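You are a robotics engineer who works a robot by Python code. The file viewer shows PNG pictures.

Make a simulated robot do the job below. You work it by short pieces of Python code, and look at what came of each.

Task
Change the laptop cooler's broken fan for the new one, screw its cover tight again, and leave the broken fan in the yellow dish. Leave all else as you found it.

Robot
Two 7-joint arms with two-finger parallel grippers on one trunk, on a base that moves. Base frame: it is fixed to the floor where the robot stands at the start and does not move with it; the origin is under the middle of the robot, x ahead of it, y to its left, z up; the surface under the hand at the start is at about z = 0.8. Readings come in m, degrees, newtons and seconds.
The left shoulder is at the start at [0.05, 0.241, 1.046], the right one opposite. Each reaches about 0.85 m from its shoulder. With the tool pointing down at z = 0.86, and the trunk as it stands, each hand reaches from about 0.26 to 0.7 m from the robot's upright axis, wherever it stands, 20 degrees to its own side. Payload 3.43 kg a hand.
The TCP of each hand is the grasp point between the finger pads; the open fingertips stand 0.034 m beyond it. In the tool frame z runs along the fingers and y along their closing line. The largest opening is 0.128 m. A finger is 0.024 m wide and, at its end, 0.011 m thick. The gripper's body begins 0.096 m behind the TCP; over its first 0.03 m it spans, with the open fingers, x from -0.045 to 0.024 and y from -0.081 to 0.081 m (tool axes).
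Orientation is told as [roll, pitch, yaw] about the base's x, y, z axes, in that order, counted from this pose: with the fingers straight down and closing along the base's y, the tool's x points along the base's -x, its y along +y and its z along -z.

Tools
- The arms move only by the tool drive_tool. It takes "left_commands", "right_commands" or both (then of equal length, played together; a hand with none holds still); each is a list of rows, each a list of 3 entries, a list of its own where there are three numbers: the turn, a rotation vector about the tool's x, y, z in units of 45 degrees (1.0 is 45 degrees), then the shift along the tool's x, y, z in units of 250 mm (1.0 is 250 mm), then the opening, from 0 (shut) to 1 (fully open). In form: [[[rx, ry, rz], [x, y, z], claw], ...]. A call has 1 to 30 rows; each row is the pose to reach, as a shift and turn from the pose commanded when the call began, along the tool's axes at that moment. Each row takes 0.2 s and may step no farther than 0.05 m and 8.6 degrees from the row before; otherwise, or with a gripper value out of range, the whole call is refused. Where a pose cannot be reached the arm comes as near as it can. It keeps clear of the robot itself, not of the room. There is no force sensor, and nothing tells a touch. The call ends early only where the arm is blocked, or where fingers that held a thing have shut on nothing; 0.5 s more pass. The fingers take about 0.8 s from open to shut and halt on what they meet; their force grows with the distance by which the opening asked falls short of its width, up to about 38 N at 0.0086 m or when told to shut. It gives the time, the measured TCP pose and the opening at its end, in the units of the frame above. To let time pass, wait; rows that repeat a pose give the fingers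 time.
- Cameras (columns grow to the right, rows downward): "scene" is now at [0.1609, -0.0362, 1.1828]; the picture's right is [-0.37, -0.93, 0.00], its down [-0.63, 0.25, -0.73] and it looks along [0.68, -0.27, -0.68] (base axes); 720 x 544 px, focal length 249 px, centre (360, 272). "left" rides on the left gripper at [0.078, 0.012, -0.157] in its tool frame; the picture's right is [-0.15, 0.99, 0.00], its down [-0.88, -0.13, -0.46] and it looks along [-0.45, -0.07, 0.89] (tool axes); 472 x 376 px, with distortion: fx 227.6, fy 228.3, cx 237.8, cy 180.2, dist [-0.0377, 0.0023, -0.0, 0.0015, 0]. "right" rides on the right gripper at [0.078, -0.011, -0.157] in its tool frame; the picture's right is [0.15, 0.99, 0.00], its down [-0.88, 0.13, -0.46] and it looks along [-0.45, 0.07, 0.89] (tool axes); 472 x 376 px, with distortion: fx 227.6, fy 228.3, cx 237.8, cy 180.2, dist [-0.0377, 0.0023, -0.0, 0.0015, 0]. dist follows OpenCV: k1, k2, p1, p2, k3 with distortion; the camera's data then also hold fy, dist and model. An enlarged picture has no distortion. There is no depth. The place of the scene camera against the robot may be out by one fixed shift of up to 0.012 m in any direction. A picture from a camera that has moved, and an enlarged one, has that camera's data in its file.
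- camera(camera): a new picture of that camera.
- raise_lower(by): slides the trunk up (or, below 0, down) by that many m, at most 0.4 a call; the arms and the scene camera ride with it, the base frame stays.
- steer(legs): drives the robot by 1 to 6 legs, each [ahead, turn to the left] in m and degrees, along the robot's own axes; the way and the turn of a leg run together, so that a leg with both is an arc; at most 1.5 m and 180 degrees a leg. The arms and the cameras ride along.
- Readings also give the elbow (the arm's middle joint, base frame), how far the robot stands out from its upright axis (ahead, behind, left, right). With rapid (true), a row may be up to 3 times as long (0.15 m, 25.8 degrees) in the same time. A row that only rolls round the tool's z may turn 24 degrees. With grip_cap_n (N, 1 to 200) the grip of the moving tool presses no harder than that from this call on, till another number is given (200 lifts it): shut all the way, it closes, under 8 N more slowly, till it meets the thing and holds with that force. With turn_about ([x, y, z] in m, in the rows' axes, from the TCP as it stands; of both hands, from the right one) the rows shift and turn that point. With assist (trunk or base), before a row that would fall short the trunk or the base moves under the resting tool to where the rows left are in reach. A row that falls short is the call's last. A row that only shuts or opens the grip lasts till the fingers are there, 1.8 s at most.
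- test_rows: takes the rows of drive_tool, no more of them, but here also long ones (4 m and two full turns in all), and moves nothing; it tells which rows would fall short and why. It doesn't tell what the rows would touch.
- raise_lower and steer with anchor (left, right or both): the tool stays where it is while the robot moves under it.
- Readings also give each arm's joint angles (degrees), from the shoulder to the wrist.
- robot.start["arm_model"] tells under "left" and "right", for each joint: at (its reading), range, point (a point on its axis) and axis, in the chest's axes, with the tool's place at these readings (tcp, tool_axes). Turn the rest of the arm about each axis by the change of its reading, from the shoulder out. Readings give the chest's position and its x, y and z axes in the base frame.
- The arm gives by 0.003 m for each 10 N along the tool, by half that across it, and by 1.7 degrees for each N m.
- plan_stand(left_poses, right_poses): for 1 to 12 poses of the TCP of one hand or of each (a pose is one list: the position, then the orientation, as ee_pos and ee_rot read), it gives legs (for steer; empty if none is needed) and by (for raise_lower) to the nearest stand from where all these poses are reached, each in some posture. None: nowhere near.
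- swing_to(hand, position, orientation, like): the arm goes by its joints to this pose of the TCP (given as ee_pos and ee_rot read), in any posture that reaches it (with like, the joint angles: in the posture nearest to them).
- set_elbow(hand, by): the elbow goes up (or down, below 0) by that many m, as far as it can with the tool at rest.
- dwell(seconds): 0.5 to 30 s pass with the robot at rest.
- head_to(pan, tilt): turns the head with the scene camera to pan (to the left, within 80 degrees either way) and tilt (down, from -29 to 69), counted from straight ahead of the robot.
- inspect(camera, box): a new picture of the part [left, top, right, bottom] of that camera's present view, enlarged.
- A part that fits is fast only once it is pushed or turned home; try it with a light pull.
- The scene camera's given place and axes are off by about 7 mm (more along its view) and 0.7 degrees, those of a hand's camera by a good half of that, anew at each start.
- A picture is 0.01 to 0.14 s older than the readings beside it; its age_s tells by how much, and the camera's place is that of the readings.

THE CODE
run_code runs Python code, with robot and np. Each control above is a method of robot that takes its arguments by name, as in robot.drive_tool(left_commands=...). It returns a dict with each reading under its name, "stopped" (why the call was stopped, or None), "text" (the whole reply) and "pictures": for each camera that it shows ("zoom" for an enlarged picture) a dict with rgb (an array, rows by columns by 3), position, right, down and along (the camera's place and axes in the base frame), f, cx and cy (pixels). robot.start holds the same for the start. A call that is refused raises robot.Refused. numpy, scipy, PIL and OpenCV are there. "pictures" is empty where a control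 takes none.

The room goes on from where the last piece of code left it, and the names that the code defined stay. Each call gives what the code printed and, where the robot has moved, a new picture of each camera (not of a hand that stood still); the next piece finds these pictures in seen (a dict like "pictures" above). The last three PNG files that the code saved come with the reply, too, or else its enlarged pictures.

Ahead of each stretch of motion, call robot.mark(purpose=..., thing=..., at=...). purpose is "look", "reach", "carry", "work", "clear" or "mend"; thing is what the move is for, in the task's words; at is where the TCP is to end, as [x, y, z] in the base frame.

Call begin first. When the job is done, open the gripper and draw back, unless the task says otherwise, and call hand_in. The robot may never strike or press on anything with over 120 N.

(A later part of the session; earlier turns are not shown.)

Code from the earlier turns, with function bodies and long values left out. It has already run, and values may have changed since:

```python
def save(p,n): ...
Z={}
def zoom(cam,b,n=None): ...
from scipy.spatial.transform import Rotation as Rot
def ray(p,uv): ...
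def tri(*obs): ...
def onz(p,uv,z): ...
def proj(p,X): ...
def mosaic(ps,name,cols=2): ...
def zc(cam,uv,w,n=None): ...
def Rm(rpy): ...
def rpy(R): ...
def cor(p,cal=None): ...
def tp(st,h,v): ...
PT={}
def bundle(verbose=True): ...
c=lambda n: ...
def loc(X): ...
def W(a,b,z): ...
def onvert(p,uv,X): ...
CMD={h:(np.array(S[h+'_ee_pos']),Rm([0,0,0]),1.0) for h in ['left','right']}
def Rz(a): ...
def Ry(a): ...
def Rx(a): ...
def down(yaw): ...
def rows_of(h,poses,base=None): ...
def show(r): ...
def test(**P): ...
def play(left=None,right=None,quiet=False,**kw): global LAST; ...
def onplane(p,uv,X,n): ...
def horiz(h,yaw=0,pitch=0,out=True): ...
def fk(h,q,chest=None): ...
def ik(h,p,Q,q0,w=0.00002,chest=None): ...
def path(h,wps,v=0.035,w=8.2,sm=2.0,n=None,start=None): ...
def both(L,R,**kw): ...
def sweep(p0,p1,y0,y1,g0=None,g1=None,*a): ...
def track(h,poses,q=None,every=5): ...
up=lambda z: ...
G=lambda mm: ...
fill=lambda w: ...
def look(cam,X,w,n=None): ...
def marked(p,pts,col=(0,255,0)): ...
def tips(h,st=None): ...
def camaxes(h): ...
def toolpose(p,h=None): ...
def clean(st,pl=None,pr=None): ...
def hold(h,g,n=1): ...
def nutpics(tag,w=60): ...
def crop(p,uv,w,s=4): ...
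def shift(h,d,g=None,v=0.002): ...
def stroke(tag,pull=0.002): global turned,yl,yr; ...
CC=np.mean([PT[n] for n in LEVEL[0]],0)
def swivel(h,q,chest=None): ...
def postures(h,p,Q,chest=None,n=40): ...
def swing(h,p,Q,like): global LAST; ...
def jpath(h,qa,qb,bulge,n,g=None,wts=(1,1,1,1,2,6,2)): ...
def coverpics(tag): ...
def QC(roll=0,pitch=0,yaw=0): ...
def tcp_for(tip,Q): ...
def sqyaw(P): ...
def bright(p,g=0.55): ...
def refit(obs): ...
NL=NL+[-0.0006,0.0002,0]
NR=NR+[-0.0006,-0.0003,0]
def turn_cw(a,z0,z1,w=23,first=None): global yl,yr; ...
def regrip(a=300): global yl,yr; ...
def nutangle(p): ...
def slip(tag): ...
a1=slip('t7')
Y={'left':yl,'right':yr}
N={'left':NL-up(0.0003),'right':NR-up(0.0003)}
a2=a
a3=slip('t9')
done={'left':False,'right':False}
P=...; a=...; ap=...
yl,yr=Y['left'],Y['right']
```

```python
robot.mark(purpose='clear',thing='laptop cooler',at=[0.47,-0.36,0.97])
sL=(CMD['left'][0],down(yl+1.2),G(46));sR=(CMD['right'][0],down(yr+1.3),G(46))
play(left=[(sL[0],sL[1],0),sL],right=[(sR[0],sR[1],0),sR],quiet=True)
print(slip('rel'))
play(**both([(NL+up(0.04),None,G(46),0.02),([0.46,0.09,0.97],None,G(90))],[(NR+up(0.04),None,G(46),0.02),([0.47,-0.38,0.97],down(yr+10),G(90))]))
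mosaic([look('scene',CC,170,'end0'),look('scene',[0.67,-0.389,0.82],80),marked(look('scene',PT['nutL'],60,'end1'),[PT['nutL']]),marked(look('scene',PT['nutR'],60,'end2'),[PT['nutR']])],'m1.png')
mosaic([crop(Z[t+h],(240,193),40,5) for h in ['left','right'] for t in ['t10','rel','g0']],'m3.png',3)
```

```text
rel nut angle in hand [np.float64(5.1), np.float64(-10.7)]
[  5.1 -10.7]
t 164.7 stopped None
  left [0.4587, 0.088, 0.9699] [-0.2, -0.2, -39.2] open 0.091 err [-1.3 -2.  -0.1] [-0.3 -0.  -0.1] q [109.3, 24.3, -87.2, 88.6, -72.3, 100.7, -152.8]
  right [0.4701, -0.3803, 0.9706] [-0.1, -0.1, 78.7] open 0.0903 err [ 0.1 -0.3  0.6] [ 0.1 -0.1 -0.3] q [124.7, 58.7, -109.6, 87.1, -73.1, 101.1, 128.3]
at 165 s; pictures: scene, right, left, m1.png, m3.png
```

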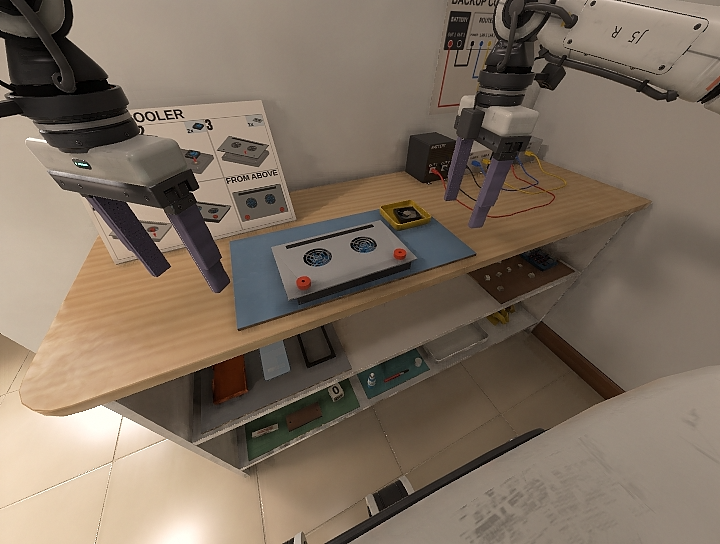

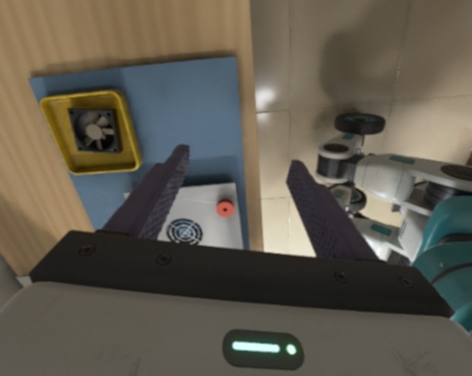

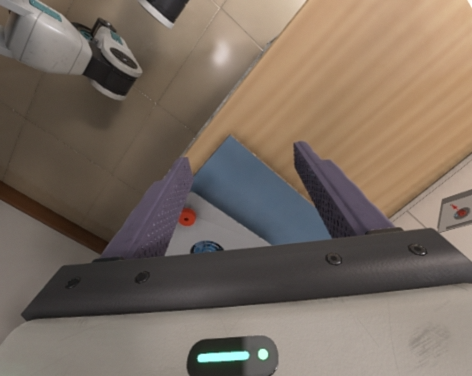

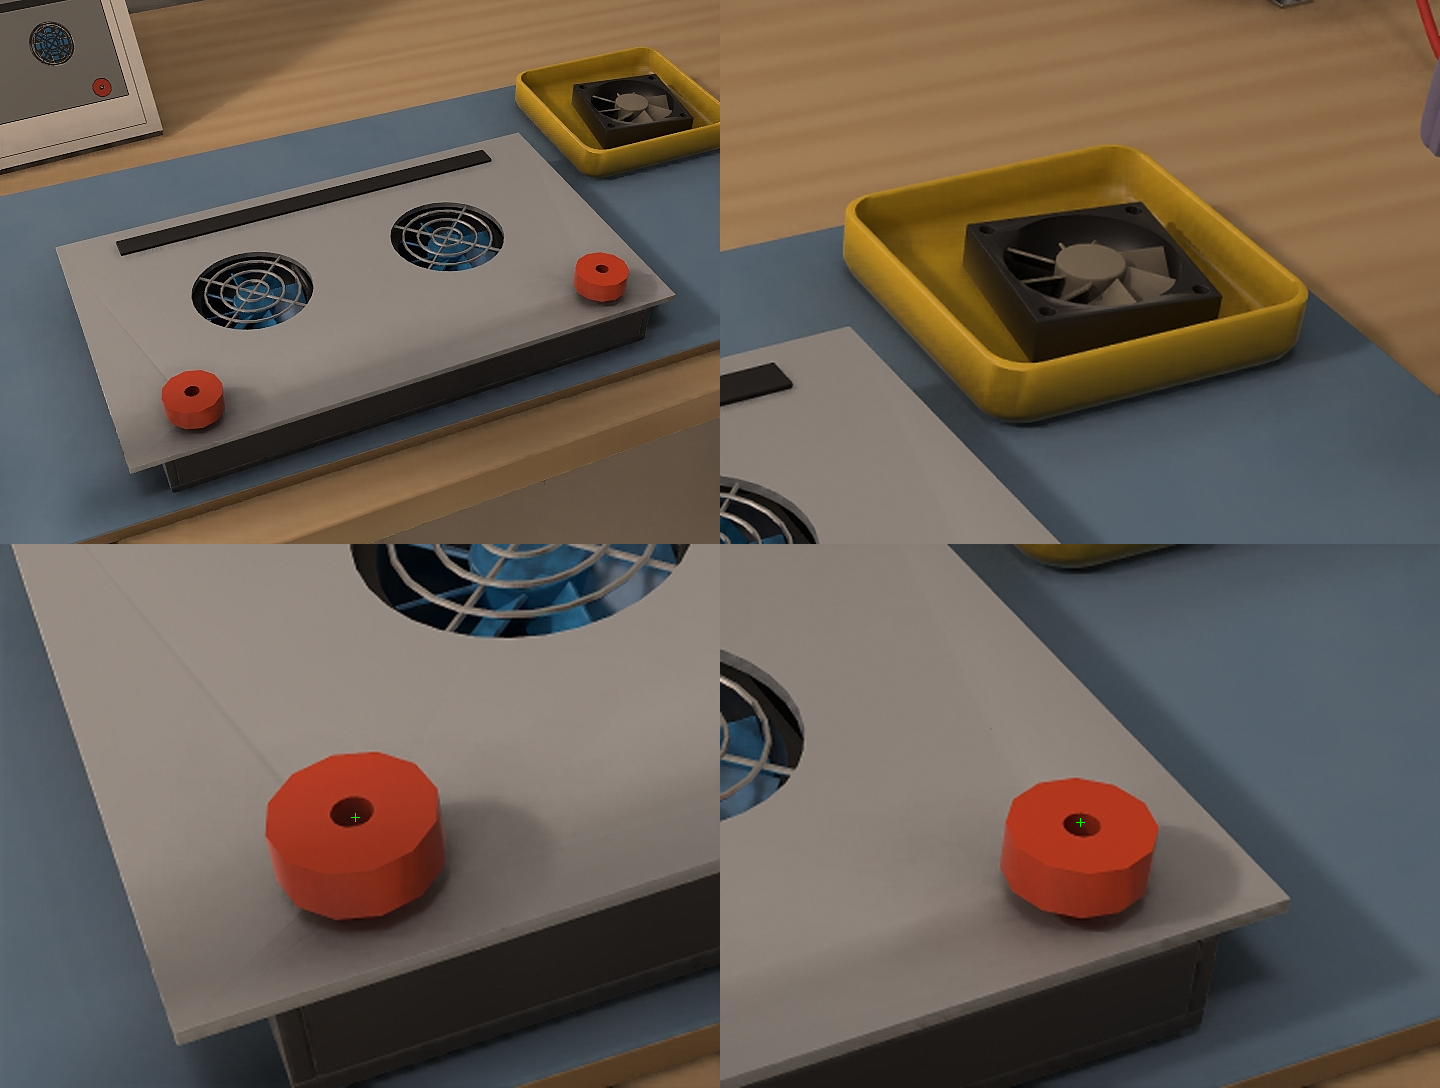

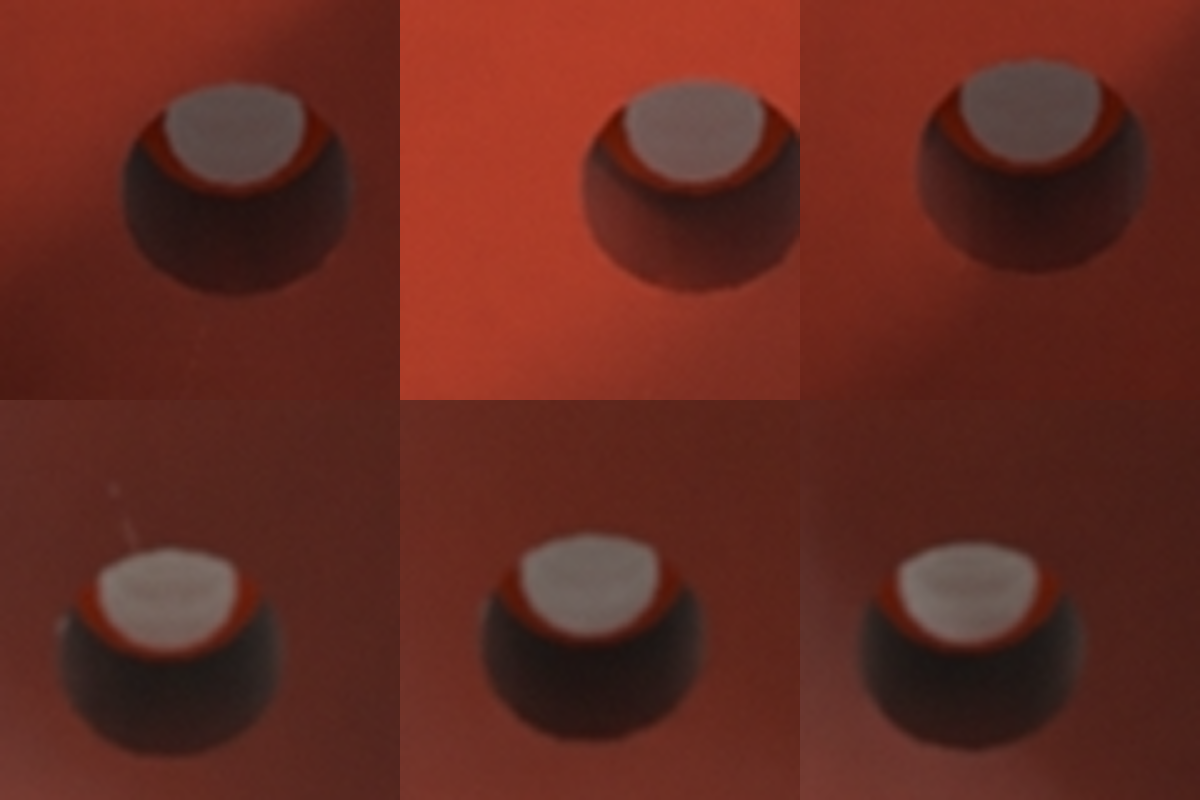

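Request:
hand_in()

```text
Handed in.
```

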